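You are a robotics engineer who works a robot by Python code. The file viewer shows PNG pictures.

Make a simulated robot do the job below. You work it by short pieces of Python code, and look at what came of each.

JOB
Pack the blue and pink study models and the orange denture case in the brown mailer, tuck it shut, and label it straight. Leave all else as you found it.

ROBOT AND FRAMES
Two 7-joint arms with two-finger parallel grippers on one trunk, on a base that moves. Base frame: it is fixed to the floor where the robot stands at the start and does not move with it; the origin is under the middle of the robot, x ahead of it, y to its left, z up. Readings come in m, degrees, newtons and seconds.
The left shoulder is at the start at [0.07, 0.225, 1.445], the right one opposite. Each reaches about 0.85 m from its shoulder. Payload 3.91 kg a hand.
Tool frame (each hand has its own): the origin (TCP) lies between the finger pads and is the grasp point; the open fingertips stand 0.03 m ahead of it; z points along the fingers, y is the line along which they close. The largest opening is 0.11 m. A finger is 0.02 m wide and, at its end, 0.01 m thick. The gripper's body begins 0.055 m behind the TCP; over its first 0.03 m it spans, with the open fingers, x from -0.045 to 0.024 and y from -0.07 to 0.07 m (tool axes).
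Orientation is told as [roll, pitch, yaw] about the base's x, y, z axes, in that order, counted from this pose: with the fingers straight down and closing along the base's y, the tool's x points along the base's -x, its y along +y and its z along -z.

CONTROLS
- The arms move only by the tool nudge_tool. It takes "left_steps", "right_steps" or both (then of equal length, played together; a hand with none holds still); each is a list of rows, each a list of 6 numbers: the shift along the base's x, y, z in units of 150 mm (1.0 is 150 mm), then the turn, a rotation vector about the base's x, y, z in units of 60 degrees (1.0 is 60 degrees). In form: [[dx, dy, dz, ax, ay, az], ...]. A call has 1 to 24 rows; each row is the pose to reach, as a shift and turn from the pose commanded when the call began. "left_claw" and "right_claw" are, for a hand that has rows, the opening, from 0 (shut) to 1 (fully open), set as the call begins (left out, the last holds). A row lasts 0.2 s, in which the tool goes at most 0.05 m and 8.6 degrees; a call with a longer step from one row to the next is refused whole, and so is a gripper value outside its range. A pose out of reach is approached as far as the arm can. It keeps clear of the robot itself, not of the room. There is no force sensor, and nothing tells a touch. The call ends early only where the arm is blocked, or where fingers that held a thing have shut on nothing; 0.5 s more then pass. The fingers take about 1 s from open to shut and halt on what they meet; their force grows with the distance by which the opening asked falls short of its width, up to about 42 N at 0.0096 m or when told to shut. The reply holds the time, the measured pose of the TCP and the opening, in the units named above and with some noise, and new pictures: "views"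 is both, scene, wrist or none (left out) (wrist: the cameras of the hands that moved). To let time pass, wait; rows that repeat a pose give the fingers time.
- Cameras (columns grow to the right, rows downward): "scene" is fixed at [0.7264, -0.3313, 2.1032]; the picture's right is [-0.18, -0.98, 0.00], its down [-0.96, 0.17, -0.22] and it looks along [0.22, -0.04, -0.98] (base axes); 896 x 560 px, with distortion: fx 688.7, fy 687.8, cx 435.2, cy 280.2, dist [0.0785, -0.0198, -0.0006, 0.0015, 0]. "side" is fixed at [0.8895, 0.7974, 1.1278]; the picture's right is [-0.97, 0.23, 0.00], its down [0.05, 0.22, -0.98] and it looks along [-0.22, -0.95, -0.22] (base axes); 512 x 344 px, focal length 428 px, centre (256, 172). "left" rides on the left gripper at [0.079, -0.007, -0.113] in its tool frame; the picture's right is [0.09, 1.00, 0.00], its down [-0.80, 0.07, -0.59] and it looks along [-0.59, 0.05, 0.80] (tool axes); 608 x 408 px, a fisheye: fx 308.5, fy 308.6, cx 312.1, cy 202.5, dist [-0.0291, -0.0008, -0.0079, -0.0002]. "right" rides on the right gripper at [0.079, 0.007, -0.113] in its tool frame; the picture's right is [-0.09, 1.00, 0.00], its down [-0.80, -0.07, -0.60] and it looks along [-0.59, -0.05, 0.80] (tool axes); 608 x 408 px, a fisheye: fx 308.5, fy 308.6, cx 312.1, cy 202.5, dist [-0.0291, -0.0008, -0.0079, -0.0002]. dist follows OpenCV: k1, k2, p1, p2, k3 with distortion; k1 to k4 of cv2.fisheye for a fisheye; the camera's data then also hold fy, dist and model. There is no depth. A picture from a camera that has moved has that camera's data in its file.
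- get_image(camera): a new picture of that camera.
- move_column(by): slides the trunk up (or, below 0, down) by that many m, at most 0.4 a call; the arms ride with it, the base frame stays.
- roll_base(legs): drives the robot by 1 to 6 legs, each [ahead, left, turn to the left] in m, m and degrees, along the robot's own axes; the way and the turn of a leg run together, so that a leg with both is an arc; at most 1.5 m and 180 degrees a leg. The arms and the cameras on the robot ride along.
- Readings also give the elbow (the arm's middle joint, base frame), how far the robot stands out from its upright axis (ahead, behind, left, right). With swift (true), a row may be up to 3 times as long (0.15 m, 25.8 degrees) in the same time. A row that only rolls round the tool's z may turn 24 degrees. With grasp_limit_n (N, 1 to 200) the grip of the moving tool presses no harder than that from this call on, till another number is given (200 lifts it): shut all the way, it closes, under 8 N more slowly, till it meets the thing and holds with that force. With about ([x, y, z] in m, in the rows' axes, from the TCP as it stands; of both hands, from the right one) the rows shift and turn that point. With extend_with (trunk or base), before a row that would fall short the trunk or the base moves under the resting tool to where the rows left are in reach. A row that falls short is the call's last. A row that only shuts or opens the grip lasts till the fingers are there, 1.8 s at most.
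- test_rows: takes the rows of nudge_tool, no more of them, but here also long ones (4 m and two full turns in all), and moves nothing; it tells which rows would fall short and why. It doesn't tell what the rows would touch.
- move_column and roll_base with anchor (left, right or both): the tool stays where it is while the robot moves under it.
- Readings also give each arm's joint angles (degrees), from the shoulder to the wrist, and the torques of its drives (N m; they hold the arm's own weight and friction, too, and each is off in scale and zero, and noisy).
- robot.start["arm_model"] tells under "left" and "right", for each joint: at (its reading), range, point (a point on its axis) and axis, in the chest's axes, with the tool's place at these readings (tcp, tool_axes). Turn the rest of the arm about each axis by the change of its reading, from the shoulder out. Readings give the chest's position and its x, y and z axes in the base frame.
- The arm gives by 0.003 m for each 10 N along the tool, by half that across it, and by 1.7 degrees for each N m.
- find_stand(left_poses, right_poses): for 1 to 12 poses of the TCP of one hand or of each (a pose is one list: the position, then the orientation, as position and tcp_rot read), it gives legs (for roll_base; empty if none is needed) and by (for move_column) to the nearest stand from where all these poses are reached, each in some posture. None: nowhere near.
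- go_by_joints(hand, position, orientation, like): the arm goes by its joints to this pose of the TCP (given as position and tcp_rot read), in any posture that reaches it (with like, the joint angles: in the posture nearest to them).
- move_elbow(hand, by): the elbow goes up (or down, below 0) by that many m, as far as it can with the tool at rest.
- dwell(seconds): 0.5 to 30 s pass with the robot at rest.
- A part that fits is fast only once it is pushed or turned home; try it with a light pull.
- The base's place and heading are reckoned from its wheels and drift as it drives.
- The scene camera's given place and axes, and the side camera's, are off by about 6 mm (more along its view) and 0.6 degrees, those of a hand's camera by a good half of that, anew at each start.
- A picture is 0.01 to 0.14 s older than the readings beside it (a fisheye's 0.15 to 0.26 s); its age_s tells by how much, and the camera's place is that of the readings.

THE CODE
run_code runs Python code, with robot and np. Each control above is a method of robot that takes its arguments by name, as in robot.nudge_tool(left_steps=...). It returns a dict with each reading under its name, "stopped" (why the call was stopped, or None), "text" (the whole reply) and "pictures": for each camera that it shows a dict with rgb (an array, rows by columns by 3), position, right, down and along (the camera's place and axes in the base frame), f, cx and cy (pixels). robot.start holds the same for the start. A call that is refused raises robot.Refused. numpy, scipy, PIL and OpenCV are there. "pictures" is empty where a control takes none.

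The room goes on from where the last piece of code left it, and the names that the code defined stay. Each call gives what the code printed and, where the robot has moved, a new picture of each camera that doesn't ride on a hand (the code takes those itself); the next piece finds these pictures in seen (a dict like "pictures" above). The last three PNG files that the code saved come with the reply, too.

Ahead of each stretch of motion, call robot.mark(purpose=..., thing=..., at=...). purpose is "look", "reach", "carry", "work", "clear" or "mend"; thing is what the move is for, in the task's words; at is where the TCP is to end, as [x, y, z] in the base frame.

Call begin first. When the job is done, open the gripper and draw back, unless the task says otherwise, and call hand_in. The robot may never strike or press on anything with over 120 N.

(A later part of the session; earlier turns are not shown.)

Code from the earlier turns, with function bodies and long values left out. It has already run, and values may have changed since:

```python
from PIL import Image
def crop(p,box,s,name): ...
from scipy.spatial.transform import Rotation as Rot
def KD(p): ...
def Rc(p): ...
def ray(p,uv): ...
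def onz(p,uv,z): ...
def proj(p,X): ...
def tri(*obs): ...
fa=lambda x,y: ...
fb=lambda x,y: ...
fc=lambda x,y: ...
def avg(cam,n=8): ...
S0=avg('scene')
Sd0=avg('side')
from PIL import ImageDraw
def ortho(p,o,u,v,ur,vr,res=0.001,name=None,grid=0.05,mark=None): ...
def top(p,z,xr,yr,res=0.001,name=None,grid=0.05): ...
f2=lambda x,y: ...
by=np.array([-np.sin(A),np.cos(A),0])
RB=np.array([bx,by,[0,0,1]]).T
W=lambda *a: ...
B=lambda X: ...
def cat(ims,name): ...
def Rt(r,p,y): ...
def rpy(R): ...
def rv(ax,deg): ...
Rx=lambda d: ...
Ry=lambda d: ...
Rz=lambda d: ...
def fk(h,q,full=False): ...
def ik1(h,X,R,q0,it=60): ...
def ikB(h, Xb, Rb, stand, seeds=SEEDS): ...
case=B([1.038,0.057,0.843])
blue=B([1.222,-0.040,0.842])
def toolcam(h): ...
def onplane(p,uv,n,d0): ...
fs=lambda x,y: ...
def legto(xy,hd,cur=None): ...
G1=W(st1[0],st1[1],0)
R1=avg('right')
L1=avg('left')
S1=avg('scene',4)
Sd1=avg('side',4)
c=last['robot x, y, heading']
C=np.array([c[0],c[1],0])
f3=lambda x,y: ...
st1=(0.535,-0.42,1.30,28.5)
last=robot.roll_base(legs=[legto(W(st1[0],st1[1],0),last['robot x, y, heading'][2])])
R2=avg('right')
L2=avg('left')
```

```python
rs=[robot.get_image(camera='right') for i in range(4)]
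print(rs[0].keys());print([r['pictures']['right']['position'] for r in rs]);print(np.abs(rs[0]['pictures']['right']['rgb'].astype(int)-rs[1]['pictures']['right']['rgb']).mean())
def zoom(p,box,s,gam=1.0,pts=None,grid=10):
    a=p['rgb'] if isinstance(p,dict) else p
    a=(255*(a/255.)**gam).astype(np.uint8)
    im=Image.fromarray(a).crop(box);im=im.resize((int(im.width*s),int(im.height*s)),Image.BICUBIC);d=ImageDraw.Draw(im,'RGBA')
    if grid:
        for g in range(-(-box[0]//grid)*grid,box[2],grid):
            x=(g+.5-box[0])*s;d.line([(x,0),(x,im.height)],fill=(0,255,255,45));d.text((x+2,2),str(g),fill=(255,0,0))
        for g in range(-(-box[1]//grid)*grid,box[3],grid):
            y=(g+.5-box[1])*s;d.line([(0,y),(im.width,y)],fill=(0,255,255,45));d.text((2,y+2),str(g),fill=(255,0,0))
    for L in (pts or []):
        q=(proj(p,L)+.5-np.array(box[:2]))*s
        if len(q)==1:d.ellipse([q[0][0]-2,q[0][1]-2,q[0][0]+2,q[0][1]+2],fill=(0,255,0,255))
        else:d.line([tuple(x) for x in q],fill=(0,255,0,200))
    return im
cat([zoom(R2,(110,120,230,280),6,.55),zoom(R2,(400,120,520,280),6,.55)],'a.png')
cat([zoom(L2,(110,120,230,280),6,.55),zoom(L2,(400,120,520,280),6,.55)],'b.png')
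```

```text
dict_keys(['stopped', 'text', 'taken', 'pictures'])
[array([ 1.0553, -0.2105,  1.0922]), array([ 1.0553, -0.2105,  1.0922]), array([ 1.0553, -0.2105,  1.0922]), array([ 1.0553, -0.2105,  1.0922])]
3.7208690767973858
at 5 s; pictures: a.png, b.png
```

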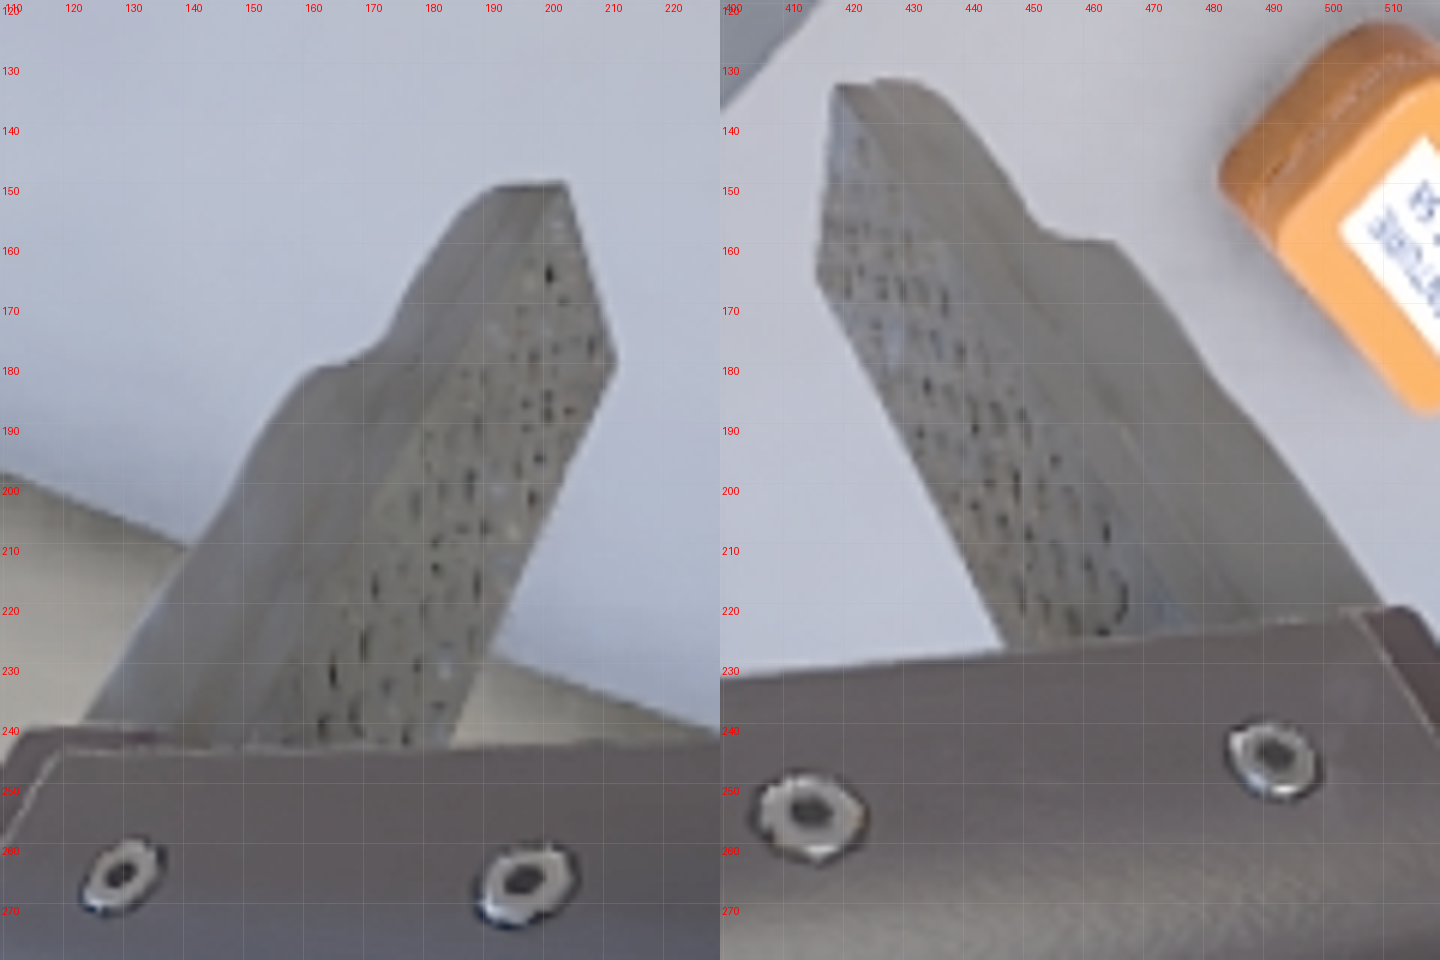

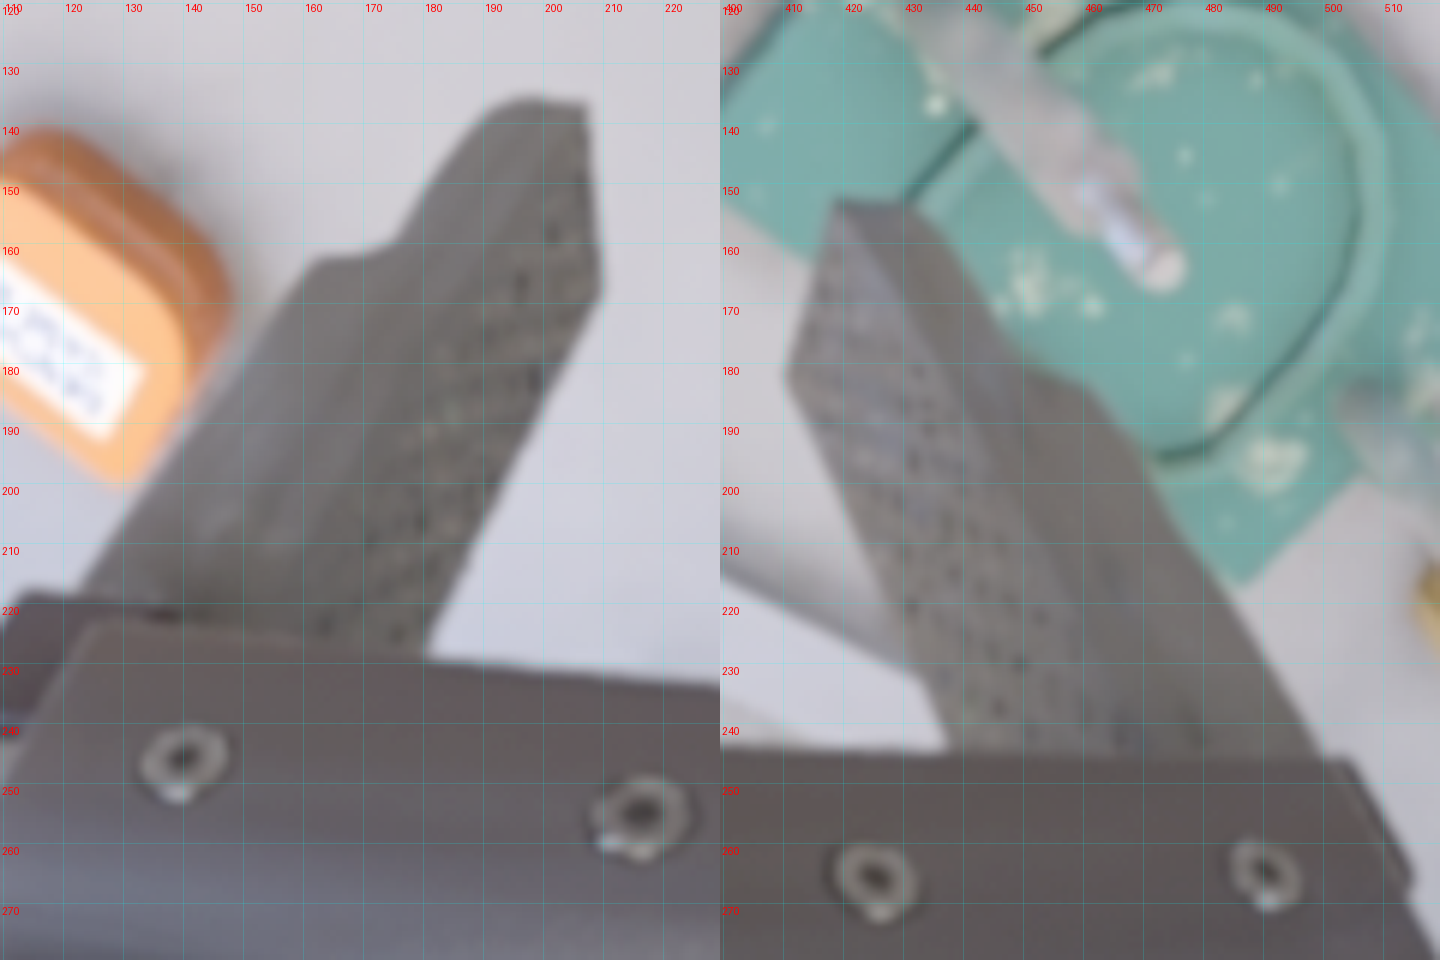

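```python
def tcam(p,r,h):
    p=dict(p);X=np.array(r[h+'_position']);R=Rt(*r[h+'_tcp_rot']);p['position']=R.T@(p['position']-X)
    for k in['right','down','along']:p[k]=R.T@p[k]
    return p
NOM={'left':dict(L2,position=np.array([0.079,-0.007,-0.113]),right=np.array([0.0876,0.9962,0]),down=np.array([-0.8012,0.0705,-0.5942]),along=np.array([-0.592,0.052,0.8043])),
     'right':dict(R2,position=np.array([0.079,0.007,-0.113]),right=np.array([-0.0876,0.9962,0]),down=np.array([-0.8005,-0.0705,-0.5952]),along=np.array([-0.593,-0.052,0.8036]))}
for h,p in(('left',L2),('right',R2)):
    t=tcam(p,last,h);print(h,t['position'],t['right'],t['down'],t['along'])
TIP={'right':[(203.8,149.6),(212.3,180),(418.5,133.4),(415.2,166.3)],'left':[(207.5,136.3),(210.2,168.5),(418.5,152.5),(410.2,182.3)]}
EDG={'right':[(184.5,243.7),(446.8,227.2)],'left':[(180.5,229),(437.6,244.3)]}
SCR={'right':[(129.7,265.2),(196.8,266.3),(414.5,254.8),(491.8,245.4)],'left':[(140.2,245.8),(216.5,255.2),(425.4,265.8),(490.5,264.5)]}
for h in NOM:
    p=NOM[h]
    print(h,[onplane(p,uv,[0,1,0],y) for uv,y in zip(TIP[h],[-.055,-.055,.055,.055])])
    print('  edge',[onplane(p,uv,[0,1,0],y) for uv,y in zip(EDG[h],[-.055,.055])])
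    print('  scr',[onplane(p,uv,[1,0,0],.02) for uv in SCR[h]])
print('label BL',tri((R1,f3(648,694)),(R2,f3(1161,356))),'BR',tri((R1,f3(443,584)),(R2,f3(908,174))),'FL',tri((R1,f3(831,417)),(R2,f3(1439,39))))
for a,b in [((1552,428),(318,477)),((1605,506),(404,547)),((1565,543),(383,581)),((1509,473),(298,513))]: print('case lab',tri((R2,f3(*a)),(L2,f3(*b))))
print('sign foot',tri((R1,f3(313,522)),(R2,f3(566,212))),onz(S0,f2(740,426),.808))
```

```text
left [ 0.0778 -0.0077 -0.1122] [0.0895 0.996  0.0012] [-0.8017  0.0727 -0.5933] [-0.5909  0.0522  0.805 ]
right [ 0.0775  0.0054 -0.1129] [-0.0865  0.9963  0.0008] [-0.8018 -0.0692 -0.5936] [-0.5913 -0.052   0.8048]
left [array([ 0.0135, -0.055 ,  0.0266]), array([-0.0056, -0.055 ,  0.0264]), array([0.0139, 0.055 , 0.0264]), array([-0.0047,  0.055 ,  0.026 ])]
  edge [array([-0.0061, -0.055 , -0.0227]), array([-0.0046,  0.055 , -0.0234])]
  scr [array([ 0.02  , -0.0504, -0.0591]), array([ 0.02  , -0.027 , -0.0591]), array([ 0.02  ,  0.0299, -0.0588]), array([ 0.02  ,  0.0536, -0.0585])]
right [array([ 0.0162, -0.055 ,  0.0249]), array([-0.0025, -0.055 ,  0.0246]), array([0.0161, 0.055 , 0.0241]), array([-0.0035,  0.055 ,  0.0247])]
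  edge [array([-0.0031, -0.055 , -0.0248]), array([-0.0031,  0.055 , -0.0252])]
  scr [array([ 0.02 , -0.055, -0.059]), array([ 0.02  , -0.0305, -0.0591]), array([ 0.02  ,  0.0288, -0.0593]), array([ 0.02  ,  0.0529, -0.0595])]
label BL (array([ 1.0886, -0.1197,  0.8804]), [0.0013, 0.0013]) BR (array([ 1.088 , -0.195 ,  0.8814]), [0.0019, 0.0019]) FL (array([ 0.976 , -0.1195,  0.88  ]), [0.0009, 0.0009])
case lab (array([1.0176, 0.0388, 0.8283]), [0.0012, 0.0012])
case lab (array([1.0181, 0.0894, 0.8294]), [0.0003, 0.0003])
case lab (array([1.0424, 0.0883, 0.8291]), [0.0009, 0.0009])
case lab (array([1.0425, 0.0373, 0.829 ]), [0.0008, 0.0008])
sign foot (array([ 1.1654, -0.2773,  0.8106]), [0.0022, 0.0022]) [ 1.174  -0.2809  0.808 ]
at 5 s; pictures: none, as the robot has not moved
```

```python
from scipy.interpolate import PchipInterpolator
from scipy.spatial.transform import Slerp
DC={'left':np.array([-0.0043,-0.0015,0.0017]),'right':np.array([-0.0066,0.001,0.0034])}
def fix(p,h):
    p=dict(p);Rtool=Rc(p)@Rc(NOM[h]).T;p['Rtool']=Rtool;p['tcp']=p['position']-Rtool@NOM[h]['position'];p['position']=p['position']+Rtool@DC[h];return p
def look(h,n=5): return fix(avg(h,n),h)
R1,R2,L1,L2=fix(R1,'right'),fix(R2,'right'),fix(L1,'left'),fix(L2,'left')
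CMD={}
def sync():
    for h in('left','right'): CMD[h]=(np.array(last[h+'_position']),Rt(*last[h+'_tcp_rot']))
def ang(Ra,Rb): return np.degrees(Rot.from_matrix(Ra@Rb.T).magnitude())
def curve(wps,vmax,wmax):
    s=[0]
    for a,b in zip(wps,wps[1:]): s.append(s[-1]+max(np.linalg.norm(np.array(a[0])-b[0])/vmax,ang(a[1],b[1])/wmax,1e-3))
    fp=PchipInterpolator(s,np.array([w[0] for w in wps]));fr=Slerp(s,Rot.from_matrix([w[1] for w in wps]))
    t=np.linspace(0,s[-1],400);p=fp(t);r=fr(t)
    d=np.r_[0,np.cumsum(np.maximum(np.maximum(np.linalg.norm(np.diff(p,axis=0),axis=1)/vmax,np.degrees((r[1:]*r[:-1].inv()).magnitude())/wmax),1e-9))]
    return d[-1],lambda f:(fp(np.interp(f*d[-1],d,t)),fr(np.clip(np.interp(f*d[-1],d,t),0,s[-1])).as_matrix())
def plan(left=None,right=None,vmax=0.04,wmax=8.2,n=None):
    cs={h:curve([CMD[h]]+list(w),vmax,wmax) for h,w in(('left',left),('right',right)) if w}
    L=max(c[0] for c in cs.values());n=n or max(2,int(np.ceil(L+1.0)))
    w=np.ones(n);w[0]=w[-1]=.5;f=np.cumsum(w)/w.sum()
    return {h:[c[1](x) for x in f] for h,c in cs.items()}
def torows(h,ps): return [[float(x) for x in np.r_[(p-CMD[h][0])/.15,np.degrees(Rot.from_matrix(R@CMD[h][1].T).as_rotvec())/60]] for p,R in ps]
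def test(pl):
    kw={}
    for h,ps in pl.items():
        if len(ps)>24: ps=[ps[int(round(i))] for i in np.linspace(0,len(ps)-1,24)]
        kw[h+'_steps']=torows(h,ps)
    print(len(list(pl.values())[0]),'rows:',robot.test_rows(**kw)['text'])
def status():
    print('t',last['clock'],'stopped',last['stopped'],'chest',B(last['chest position']))
    for h in('left','right'):
        X=np.array(last[h+'_position']);R=Rt(*last[h+'_tcp_rot'])
        print(h,'W',X,'B',B(X),'rpyB',rpy(RB.T@R).round(1),'err',((X-CMD[h][0])*1000).round(1),round(ang(R,CMD[h][1]),1),'w',last[h+'_gripper_width'],'\n   q',last[h+'_joint angles'],'elbowB',B(last[h+'_elbow']),'\n   tq',last[h+'_joint torques'])
def run(pl,lc=None,rc=None,quiet=False,**kw0):
    global last
    n=len(list(pl.values())[0]);k=int(np.ceil(n/24));m=int(np.ceil(n/k))
    for i in range(0,n,m):
        kw=dict(kw0)
        for h,ps in pl.items(): kw[h+'_steps']=torows(h,ps[i:i+m])
        if lc is not None: kw['left_claw']=min(1,lc/.11)
        if rc is not None: kw['right_claw']=min(1,rc/.11)
        last=robot.nudge_tool(**kw)
        if last['stopped']:
            print(last['text']);sync();break
        for h,ps in pl.items(): CMD[h]=ps[i:i+m][-1]
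    if not quiet: status()
    return not last['stopped']
def grip(lc=None,rc=None,**kw):
    return run({h:[CMD[h]] for h,c in(('left',lc),('right',rc)) if c is not None},lc,rc,**kw)
def mark(pu,th,at): robot.mark(purpose=pu,thing=th,at=[round(float(x),4) for x in at])
sync()
for h,p in(('left',L2),('right',R2)): print(CMD[h][0],p['tcp'],rpy(p['Rtool']))
pl=plan(left=[(np.array([0.975,0.10,1.03]),Rt(0,0,-90))],right=[(np.array([1.20,-0.028,1.02]),Rt(0,-14,-30))])
test(pl)
```

```text
[0.7907 0.1762 1.0022] [0.792  0.1763 1.0013] [-0.0688  0.1621 40.0079]
[ 1.1181 -0.1651  0.9792] [ 1.1201 -0.1655  0.9789] [-0.1391  0.2194 40.0605]
17 rows: every row is in reach
at 5 s; pictures: scene, side
```

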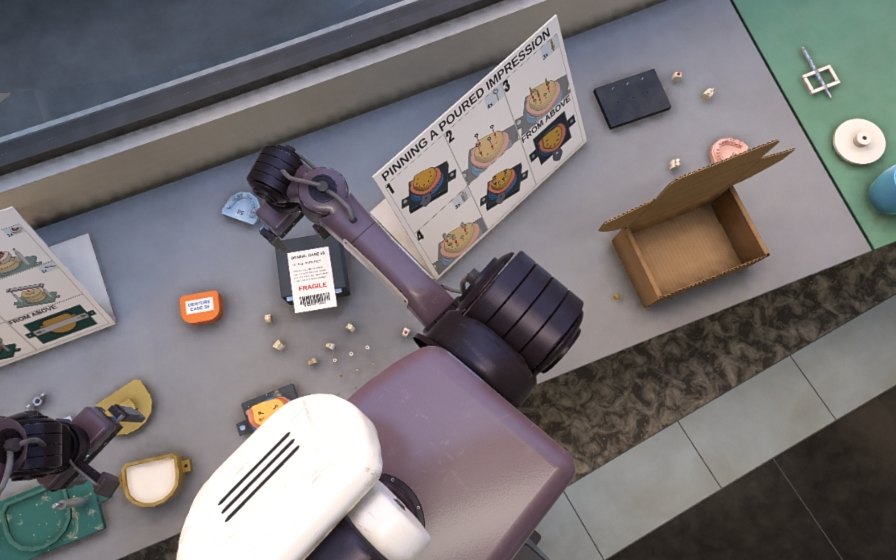

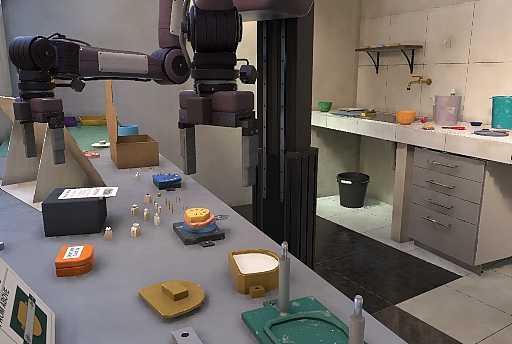

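```python
mark('reach','blue study model and orange denture case',[1.215,-0.035,0.838])
run(pl,lc=0.080,rc=0.088)
R3=look('right');L3=look('left');print(R3['tcp'],L3['tcp'])
crop(R3,(0,0,608,300),3,'a.png');crop(L3,(0,0,608,300),3,'b.png')
```

```text
t 9.5 stopped None chest [ 0.5436 -0.4148  1.4443]
left W [0.975  0.1001 1.0308] B [ 0.9752 -0.098   1.0308] rpyB [  -0.2    0.1 -101.4] err [0.  0.1 0.8] 0.3 w 0.08 
   q [86.6, 12.6, -115.2, 69.6, -64.5, 5.3, 19.2] elbowB [ 0.7297 -0.0058  1.4193] 
   tq [18.18, 1.0, 5.81, -1.45, -0.09, 0.03, 0.05]
right W [ 1.1991 -0.0285  1.0202] B [ 1.1689 -0.269   1.0202] rpyB [ -0.1 -14.  -41.6] err [-0.9 -0.5  0.2] 0.1 w 0.0879 
   q [35.8, 0.9, -24.1, 58.6, 17.8, -91.5, 71.7] elbowB [ 0.8739 -0.489   1.2125] 
   tq [18.29, -1.45, 2.12, 7.94, 0.3, 0.09, 0.0]
[ 1.2001 -0.0296  1.0202] [0.9757 0.0985 1.0297]
at 10 s; pictures: scene, side, a.png, b.png
```

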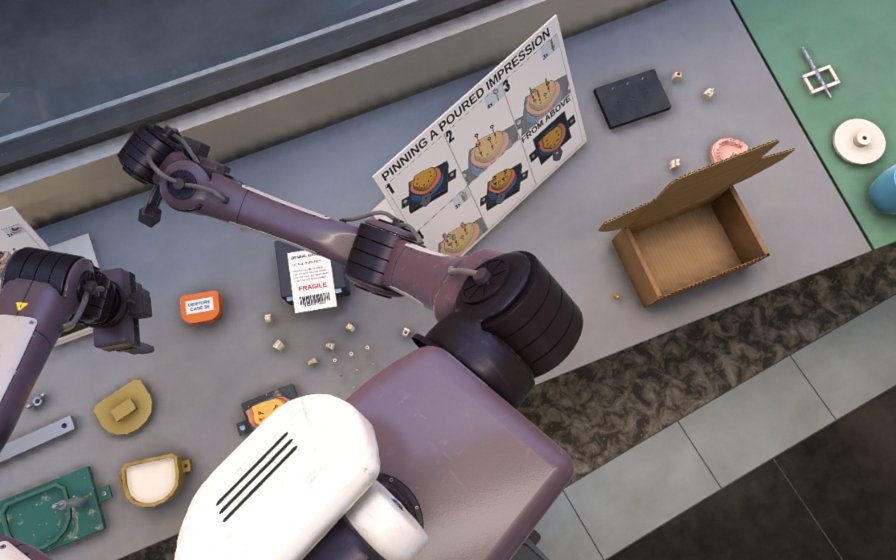

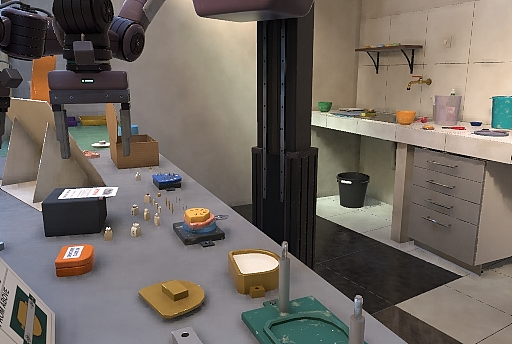

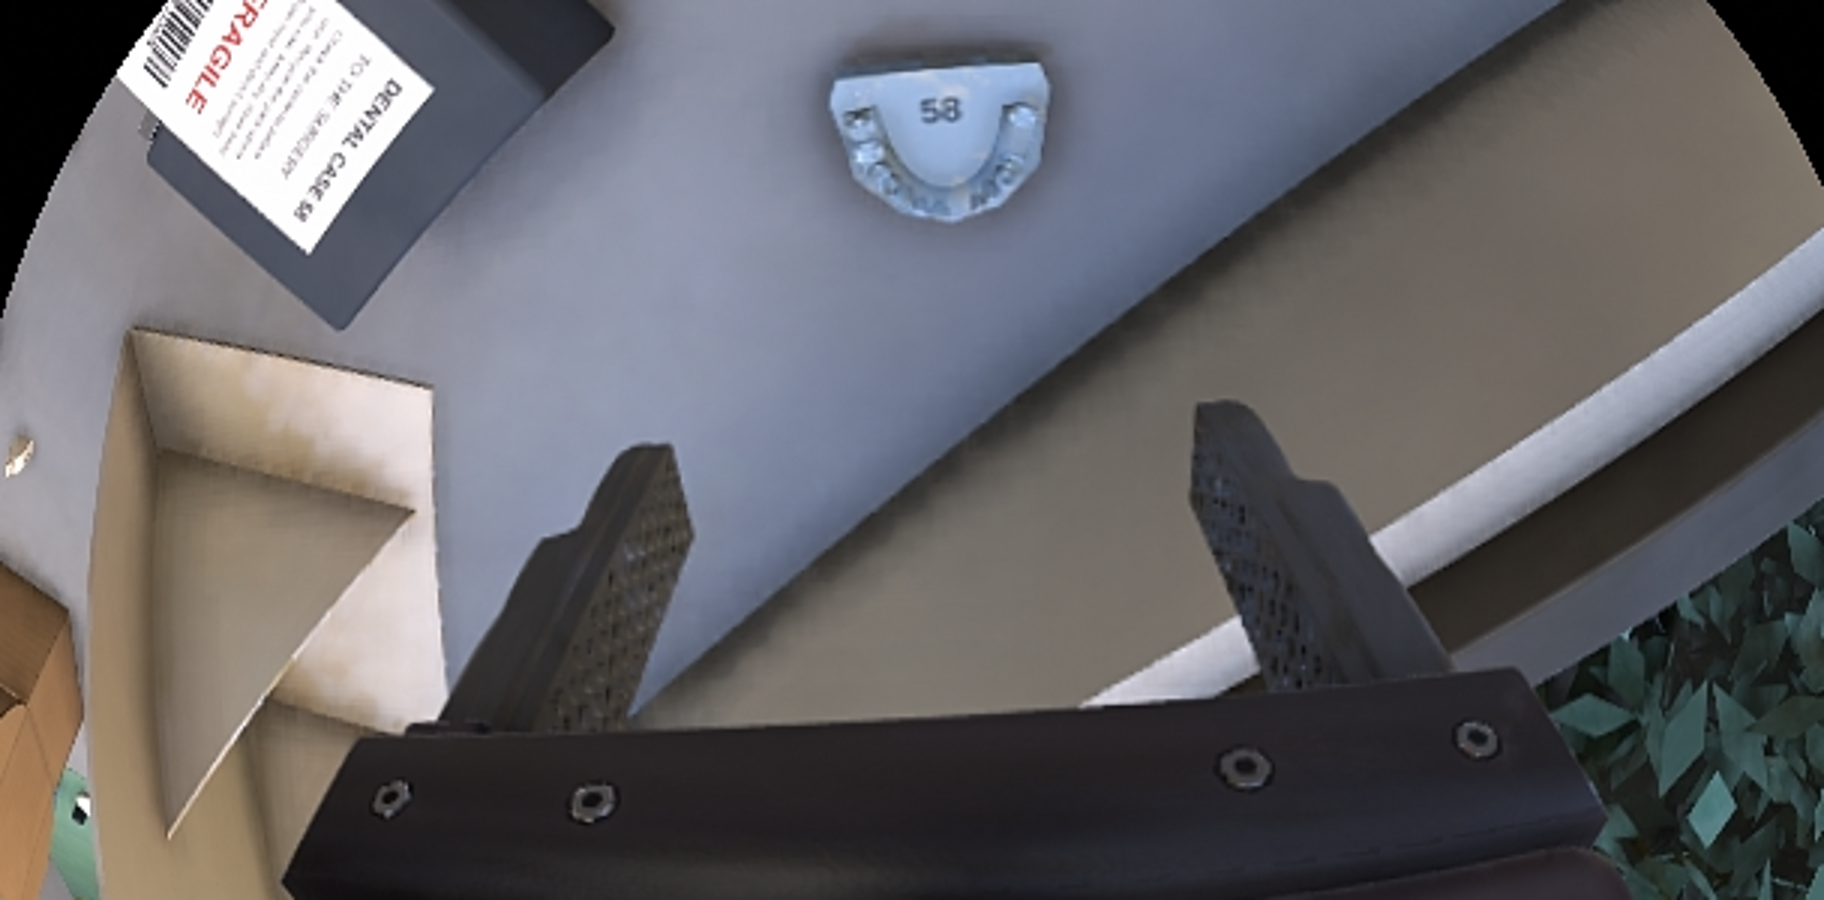

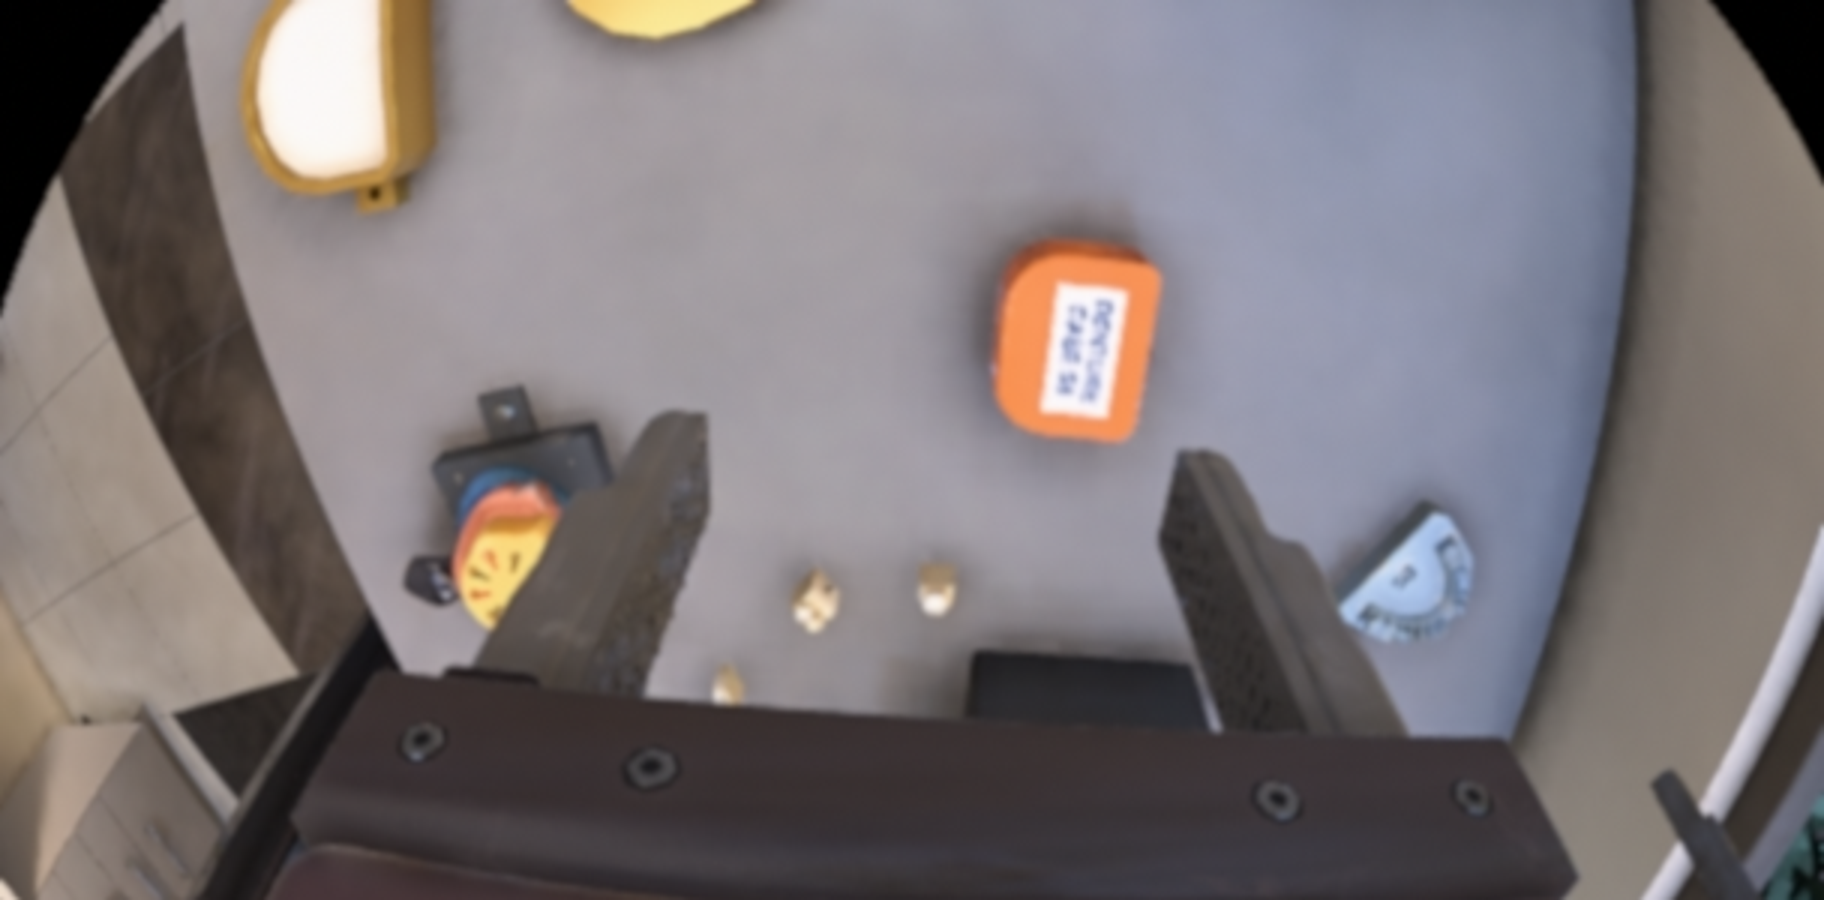

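```python
last=robot.move_column(by=-0.125)
for h in CMD: CMD[h]=(CMD[h][0]+[0,0,-.125],CMD[h][1])
status()
R4=look('right');L4=look('left');print(R4['tcp'],L4['tcp'])
print('label BL',tri((R3,f3(434,91)),(R2,f3(1161,356))),'BR',tri((R3,f3(307,254)),(R2,f3(908,174))))
print('sign foot',tri((R3,f3(432,389)),(R2,f3(566,212))))
for a,b,c in [((1552,428),(318,477),(1040,412)),((1605,506),(404,547),(1057,282)),((1565,543),(383,581),(1129,290)),((1509,473),(298,513),(1108,418))]: print('case lab',tri((R2,f3(*a)),(L2,f3(*b)),(L3,f3(*c))))
print('58',tri((R3,f3(941,111)),(R2,f3(1094,657)),(L3,f3(1403,576))))
crop(R4,(0,0,608,300),3,'a.png');crop(L4,(0,0,608,300),3,'b.png')
```

```text
t 11.6 stopped None chest [ 0.5428 -0.416   1.3204]
left W [0.9747 0.0995 0.9067] B [ 0.9748 -0.0985  0.9067] rpyB [  -0.2    0.1 -101.4] err [-0.3 -0.5  1.7] 0.3 w 0.08 
   q [86.9, 12.5, -115.7, 69.7, -64.1, 5.7, 19.5] elbowB [ 0.7304 -0.0044  1.2917] 
   tq [17.37, 0.19, 5.46, -1.58, 0.05, 0.05, 0.0]
right W [ 1.1992 -0.0292  0.8962] B [ 1.1688 -0.2697  0.8962] rpyB [ -0.  -14.  -41.6] err [-0.8 -1.2  1.2] 0.0 w 0.0879 
   q [35.9, 1.0, -24.0, 58.5, 16.9, -91.4, 72.6] elbowB [ 0.8719 -0.4881  1.0885] 
   tq [18.22, -2.31, 2.17, 7.67, 0.21, 0.15, 0.04]
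[ 1.2007 -0.0293  0.8961] [0.9736 0.0974 0.9052]
label BL (array([ 1.0925, -0.1157,  0.8762]), [0.0001, 0.0001]) BR (array([ 1.0915, -0.1916,  0.8766]), [0.0005, 0.0005])
sign foot (array([ 1.17  , -0.2752,  0.8028]), [0.0009, 0.0009])
case lab (array([1.0197, 0.0395, 0.829 ]), [0.0023, 0.0024, 0.0036])
case lab (array([1.0195, 0.09  , 0.8298]), [0.0033, 0.0017, 0.0043])
case lab (array([1.0445, 0.0894, 0.8288]), [0.002, 0.0017, 0.003])
case lab (array([1.0449, 0.0388, 0.8289]), [0.0017, 0.0013, 0.0025])
58 (array([ 1.2084, -0.0279,  0.8131]), [0.0011, 0.0016, 0.0026])
at 12 s; pictures: scene, side, a.png, b.png
```

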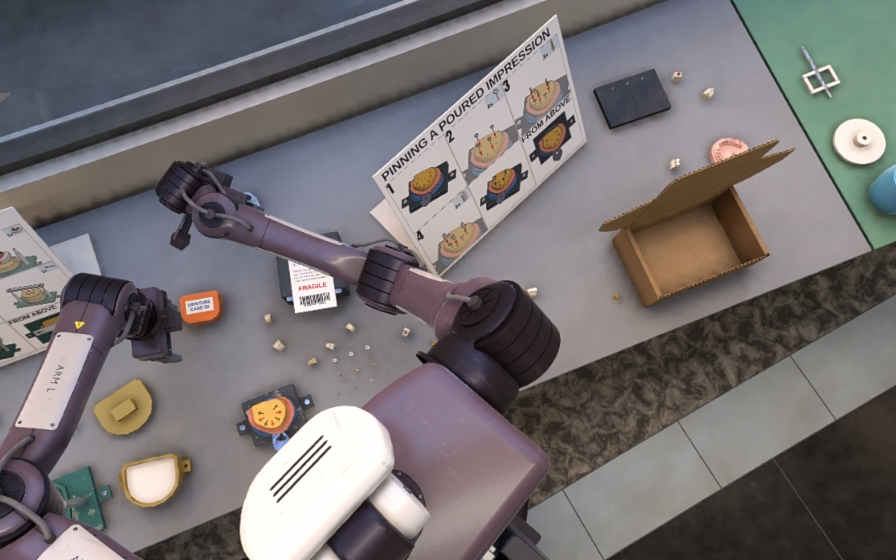

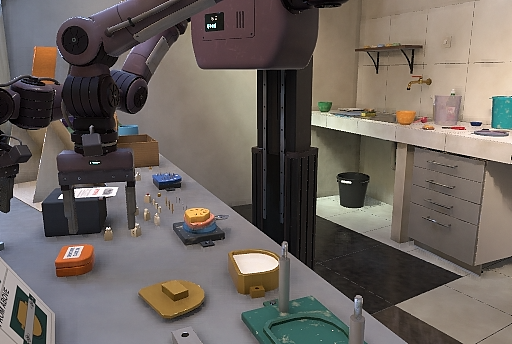

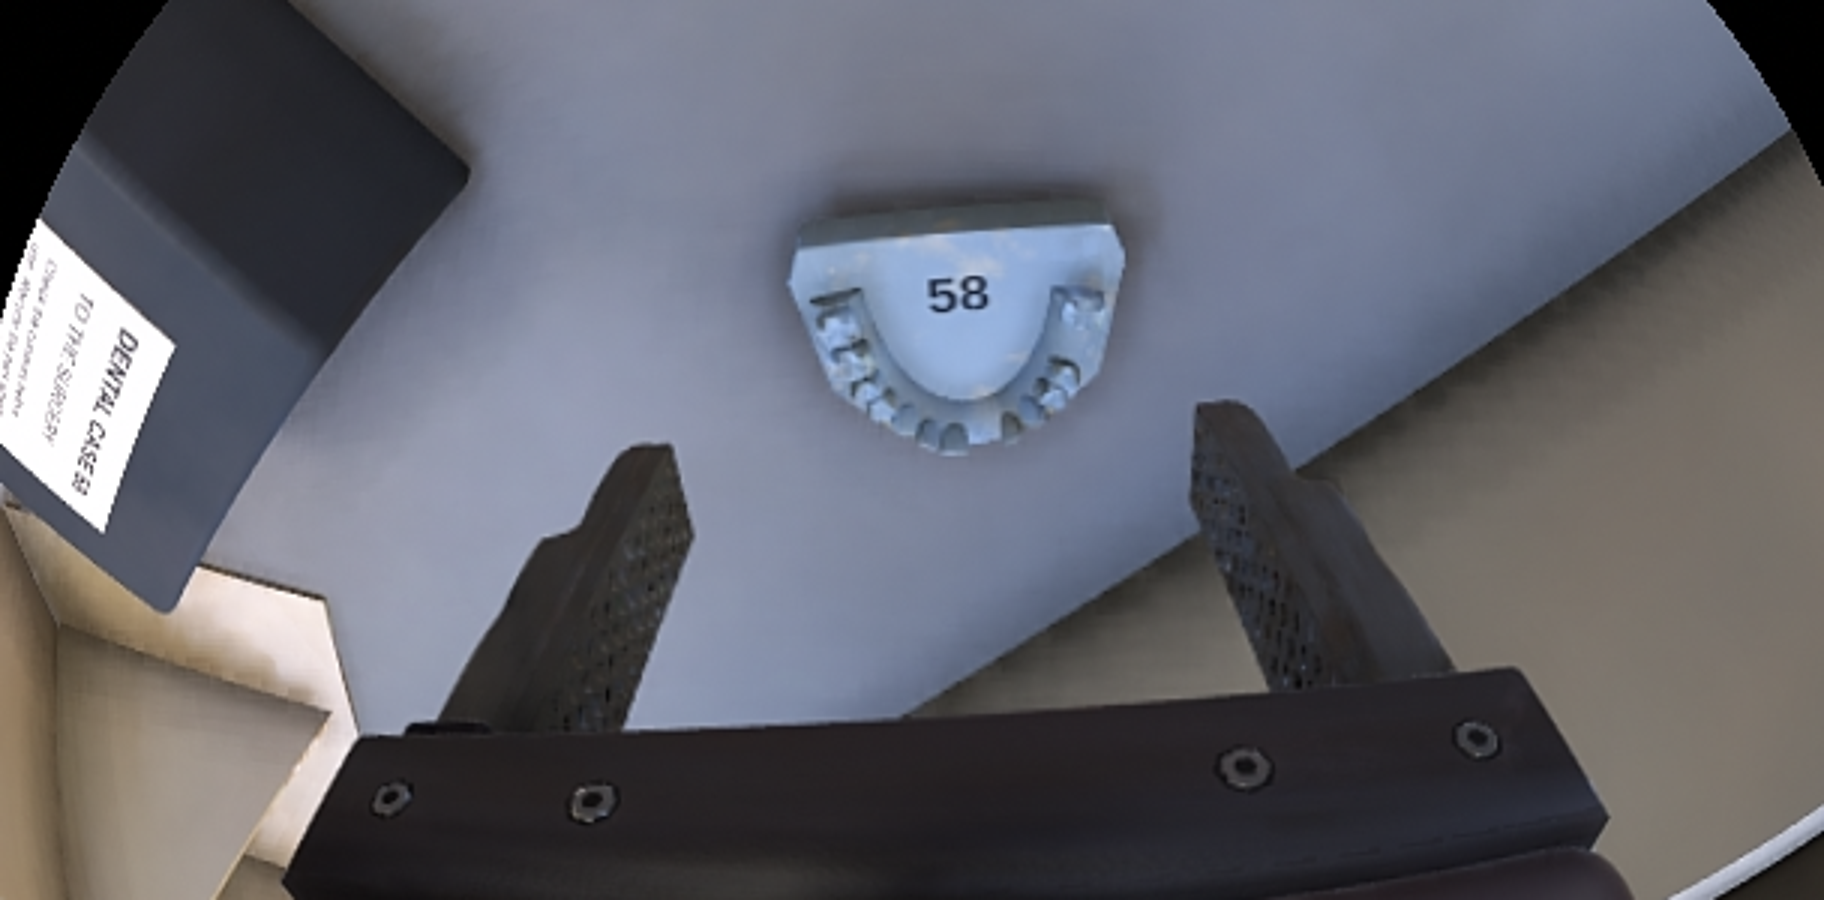

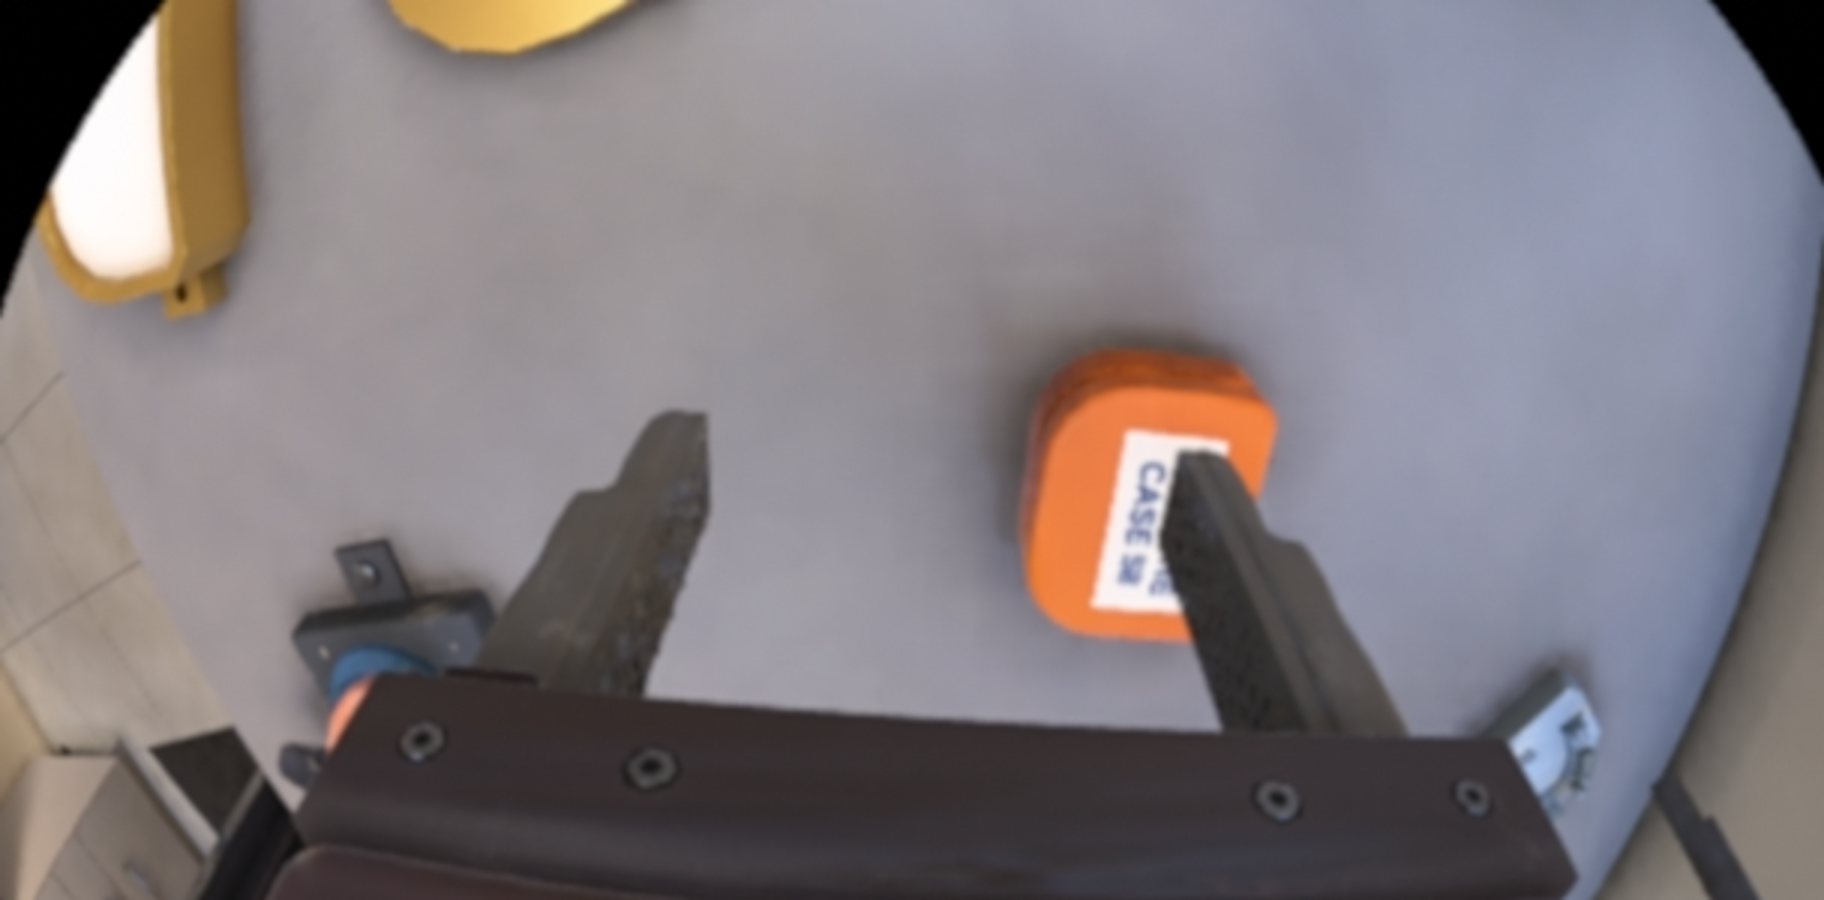

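```python
print('58',tri((R3,f3(941,111)),(R4,f3(958,294))),tri((R3,f3(941,111)),(R4,f3(958,294)),(R2,f3(1094,657))))
print('disp foot',tri((R3,f3(615,36)),(R4,f3(471,175))))
print('sign foot',tri((R3,f3(432,389)),(R4,f3(326,601))),tri((R3,f3(432,389)),(R4,f3(326,601)),(R2,f3(566,212))))
print('label BL',tri((R3,f3(434,91)),(R4,f3(175,347))),tri((R3,f3(307,254)),(R4,f3(104,532))))
print('blue corners',tri((R3,f3(835,77)),(R4,f3(796,250))),tri((R3,f3(1040,63)),(R4,f3(1113,224))))
print('case',tri((L3,f3(1040,412)),(L4,f3(1091,607))),tri((L3,f3(1057,282)),(L4,f3(1126,430))),tri((L3,f3(1129,290)),(L4,f3(1229,441))))
print('screw',tri((L3,f3(505,412)),(L4,f3(366,571))))
cat([top(R4,0.813,(1.16,1.28),(-0.09,0.03),0.0002,None,0.01),top(L3,0.828,(0.97,1.09),(0.0,0.12),0.0002,None,0.01),top(L4,0.828,(0.97,1.09),(0.0,0.12),0.0002,None,0.01)],'a.png')
```

```text
58 (array([ 1.2103, -0.0275,  0.8117]), [0.0008, 0.0008]) (array([ 1.2097, -0.0271,  0.8134]), [0.0008, 0.0008, 0.0002])
disp foot (array([ 1.1198, -0.1013,  0.7917]), [0.0001, 0.0001])
sign foot (array([ 1.1711, -0.2793,  0.7978]), [0.0011, 0.0011]) (array([ 1.171 , -0.276 ,  0.8005]), [0.0016, 0.001, 0.0008])
label BL (array([ 1.0922, -0.1182,  0.8721]), [0.0003, 0.0003]) (array([ 1.091 , -0.1968,  0.871 ]), [0.0007, 0.0007])
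blue corners (array([ 1.1794, -0.0469,  0.815 ]), [0.001, 0.001]) (array([1.2123, 0.0092, 0.8149]), [0.0008, 0.0008])
case (array([1.0172, 0.0357, 0.825 ]), [0.0002, 0.0002]) (array([1.0158, 0.0874, 0.8269]), [0.0003, 0.0003]) (array([1.0421, 0.0872, 0.8249]), [0.0005, 0.0005])
screw (array([0.7953, 0.0141, 0.8054]), [0.0008, 0.0008])
at 12 s; pictures: a.png
```

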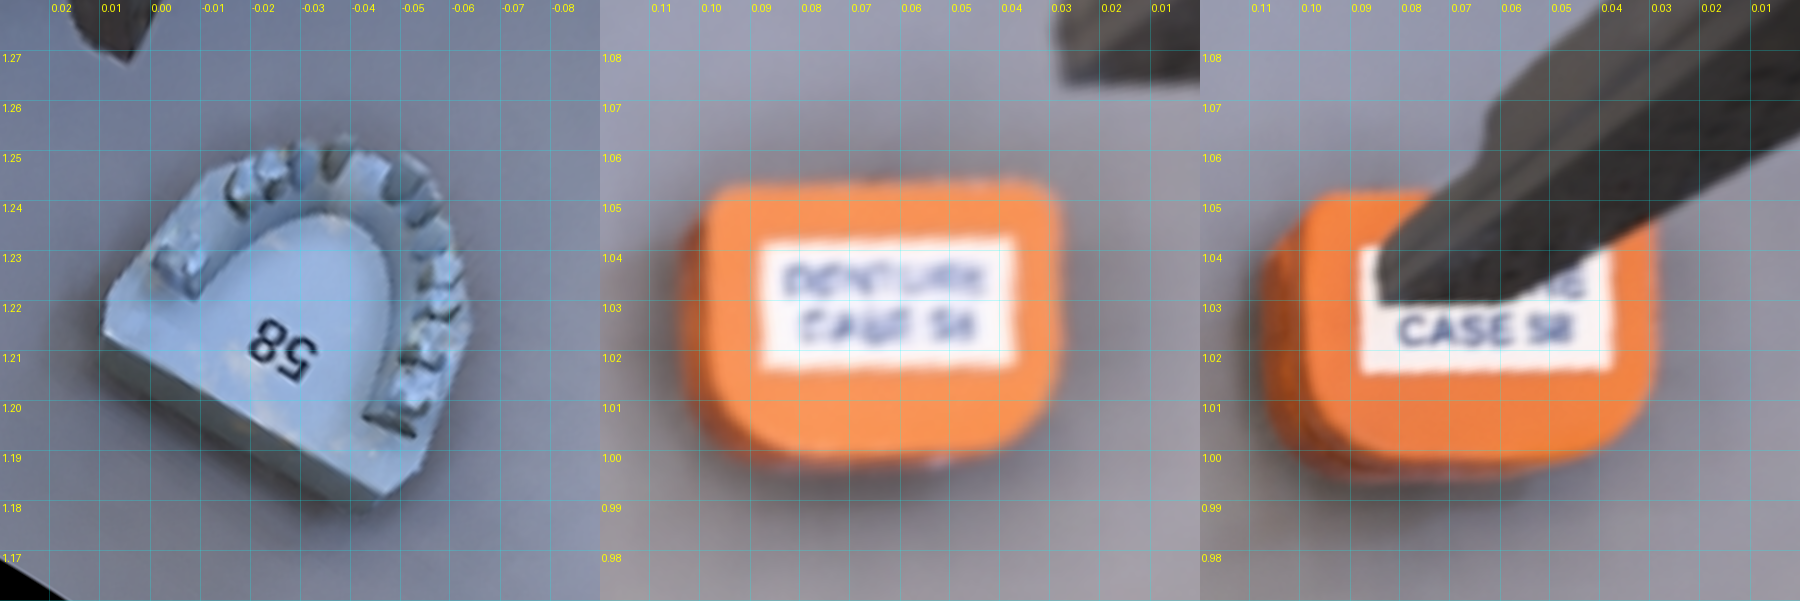

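```python
Rb=Rt(0,-14,-30);Gb=np.array([1.2046,-0.0230,0.8335])
mark('reach','blue study model',Gb)
pl=plan(right=[(Gb+[0,0,.03],Rb),(Gb,Rb)],vmax=0.02)
if run(pl):
    R5=look('right');crop(R5,(120,60,500,260),4,'a.png');print(R5['tcp'])
    print(tri((R3,f3(941,111)),(R4,f3(958,294))))
```

```text
t 12.9 stopped None chest [ 0.5432 -0.4157  1.3204]
left W [0.9751 0.1    0.9066] B [ 0.9753 -0.0981  0.9066] rpyB [  -0.2    0.1 -101.4] err [0.1 0.  1.6] 0.3 w 0.08 
   q [86.9, 12.4, -115.8, 69.7, -64.1, 5.7, 19.5] elbowB [ 0.7304 -0.0044  1.2917] 
   tq [17.93, 0.78, 5.7, -1.4, -0.05, 0.01, 0.04]
right W [ 1.2031 -0.0243  0.834 ] B [ 1.1736 -0.2657  0.834 ] rpyB [ -0.1 -13.9 -41.6] err [-1.5 -1.3  0.5] 0.1 w 0.0879 
   q [38.6, -2.8, -21.6, 42.8, 15.5, -79.2, 73.7] elbowB [ 0.8711 -0.4667  1.0978] 
   tq [18.21, -1.94, 1.06, 8.05, 0.38, 0.07, 0.01]
[ 1.2039 -0.0253  0.8336]
(array([ 1.2103, -0.0275,  0.8117]), [0.0008, 0.0008])
at 13 s; pictures: scene, side, a.png
```

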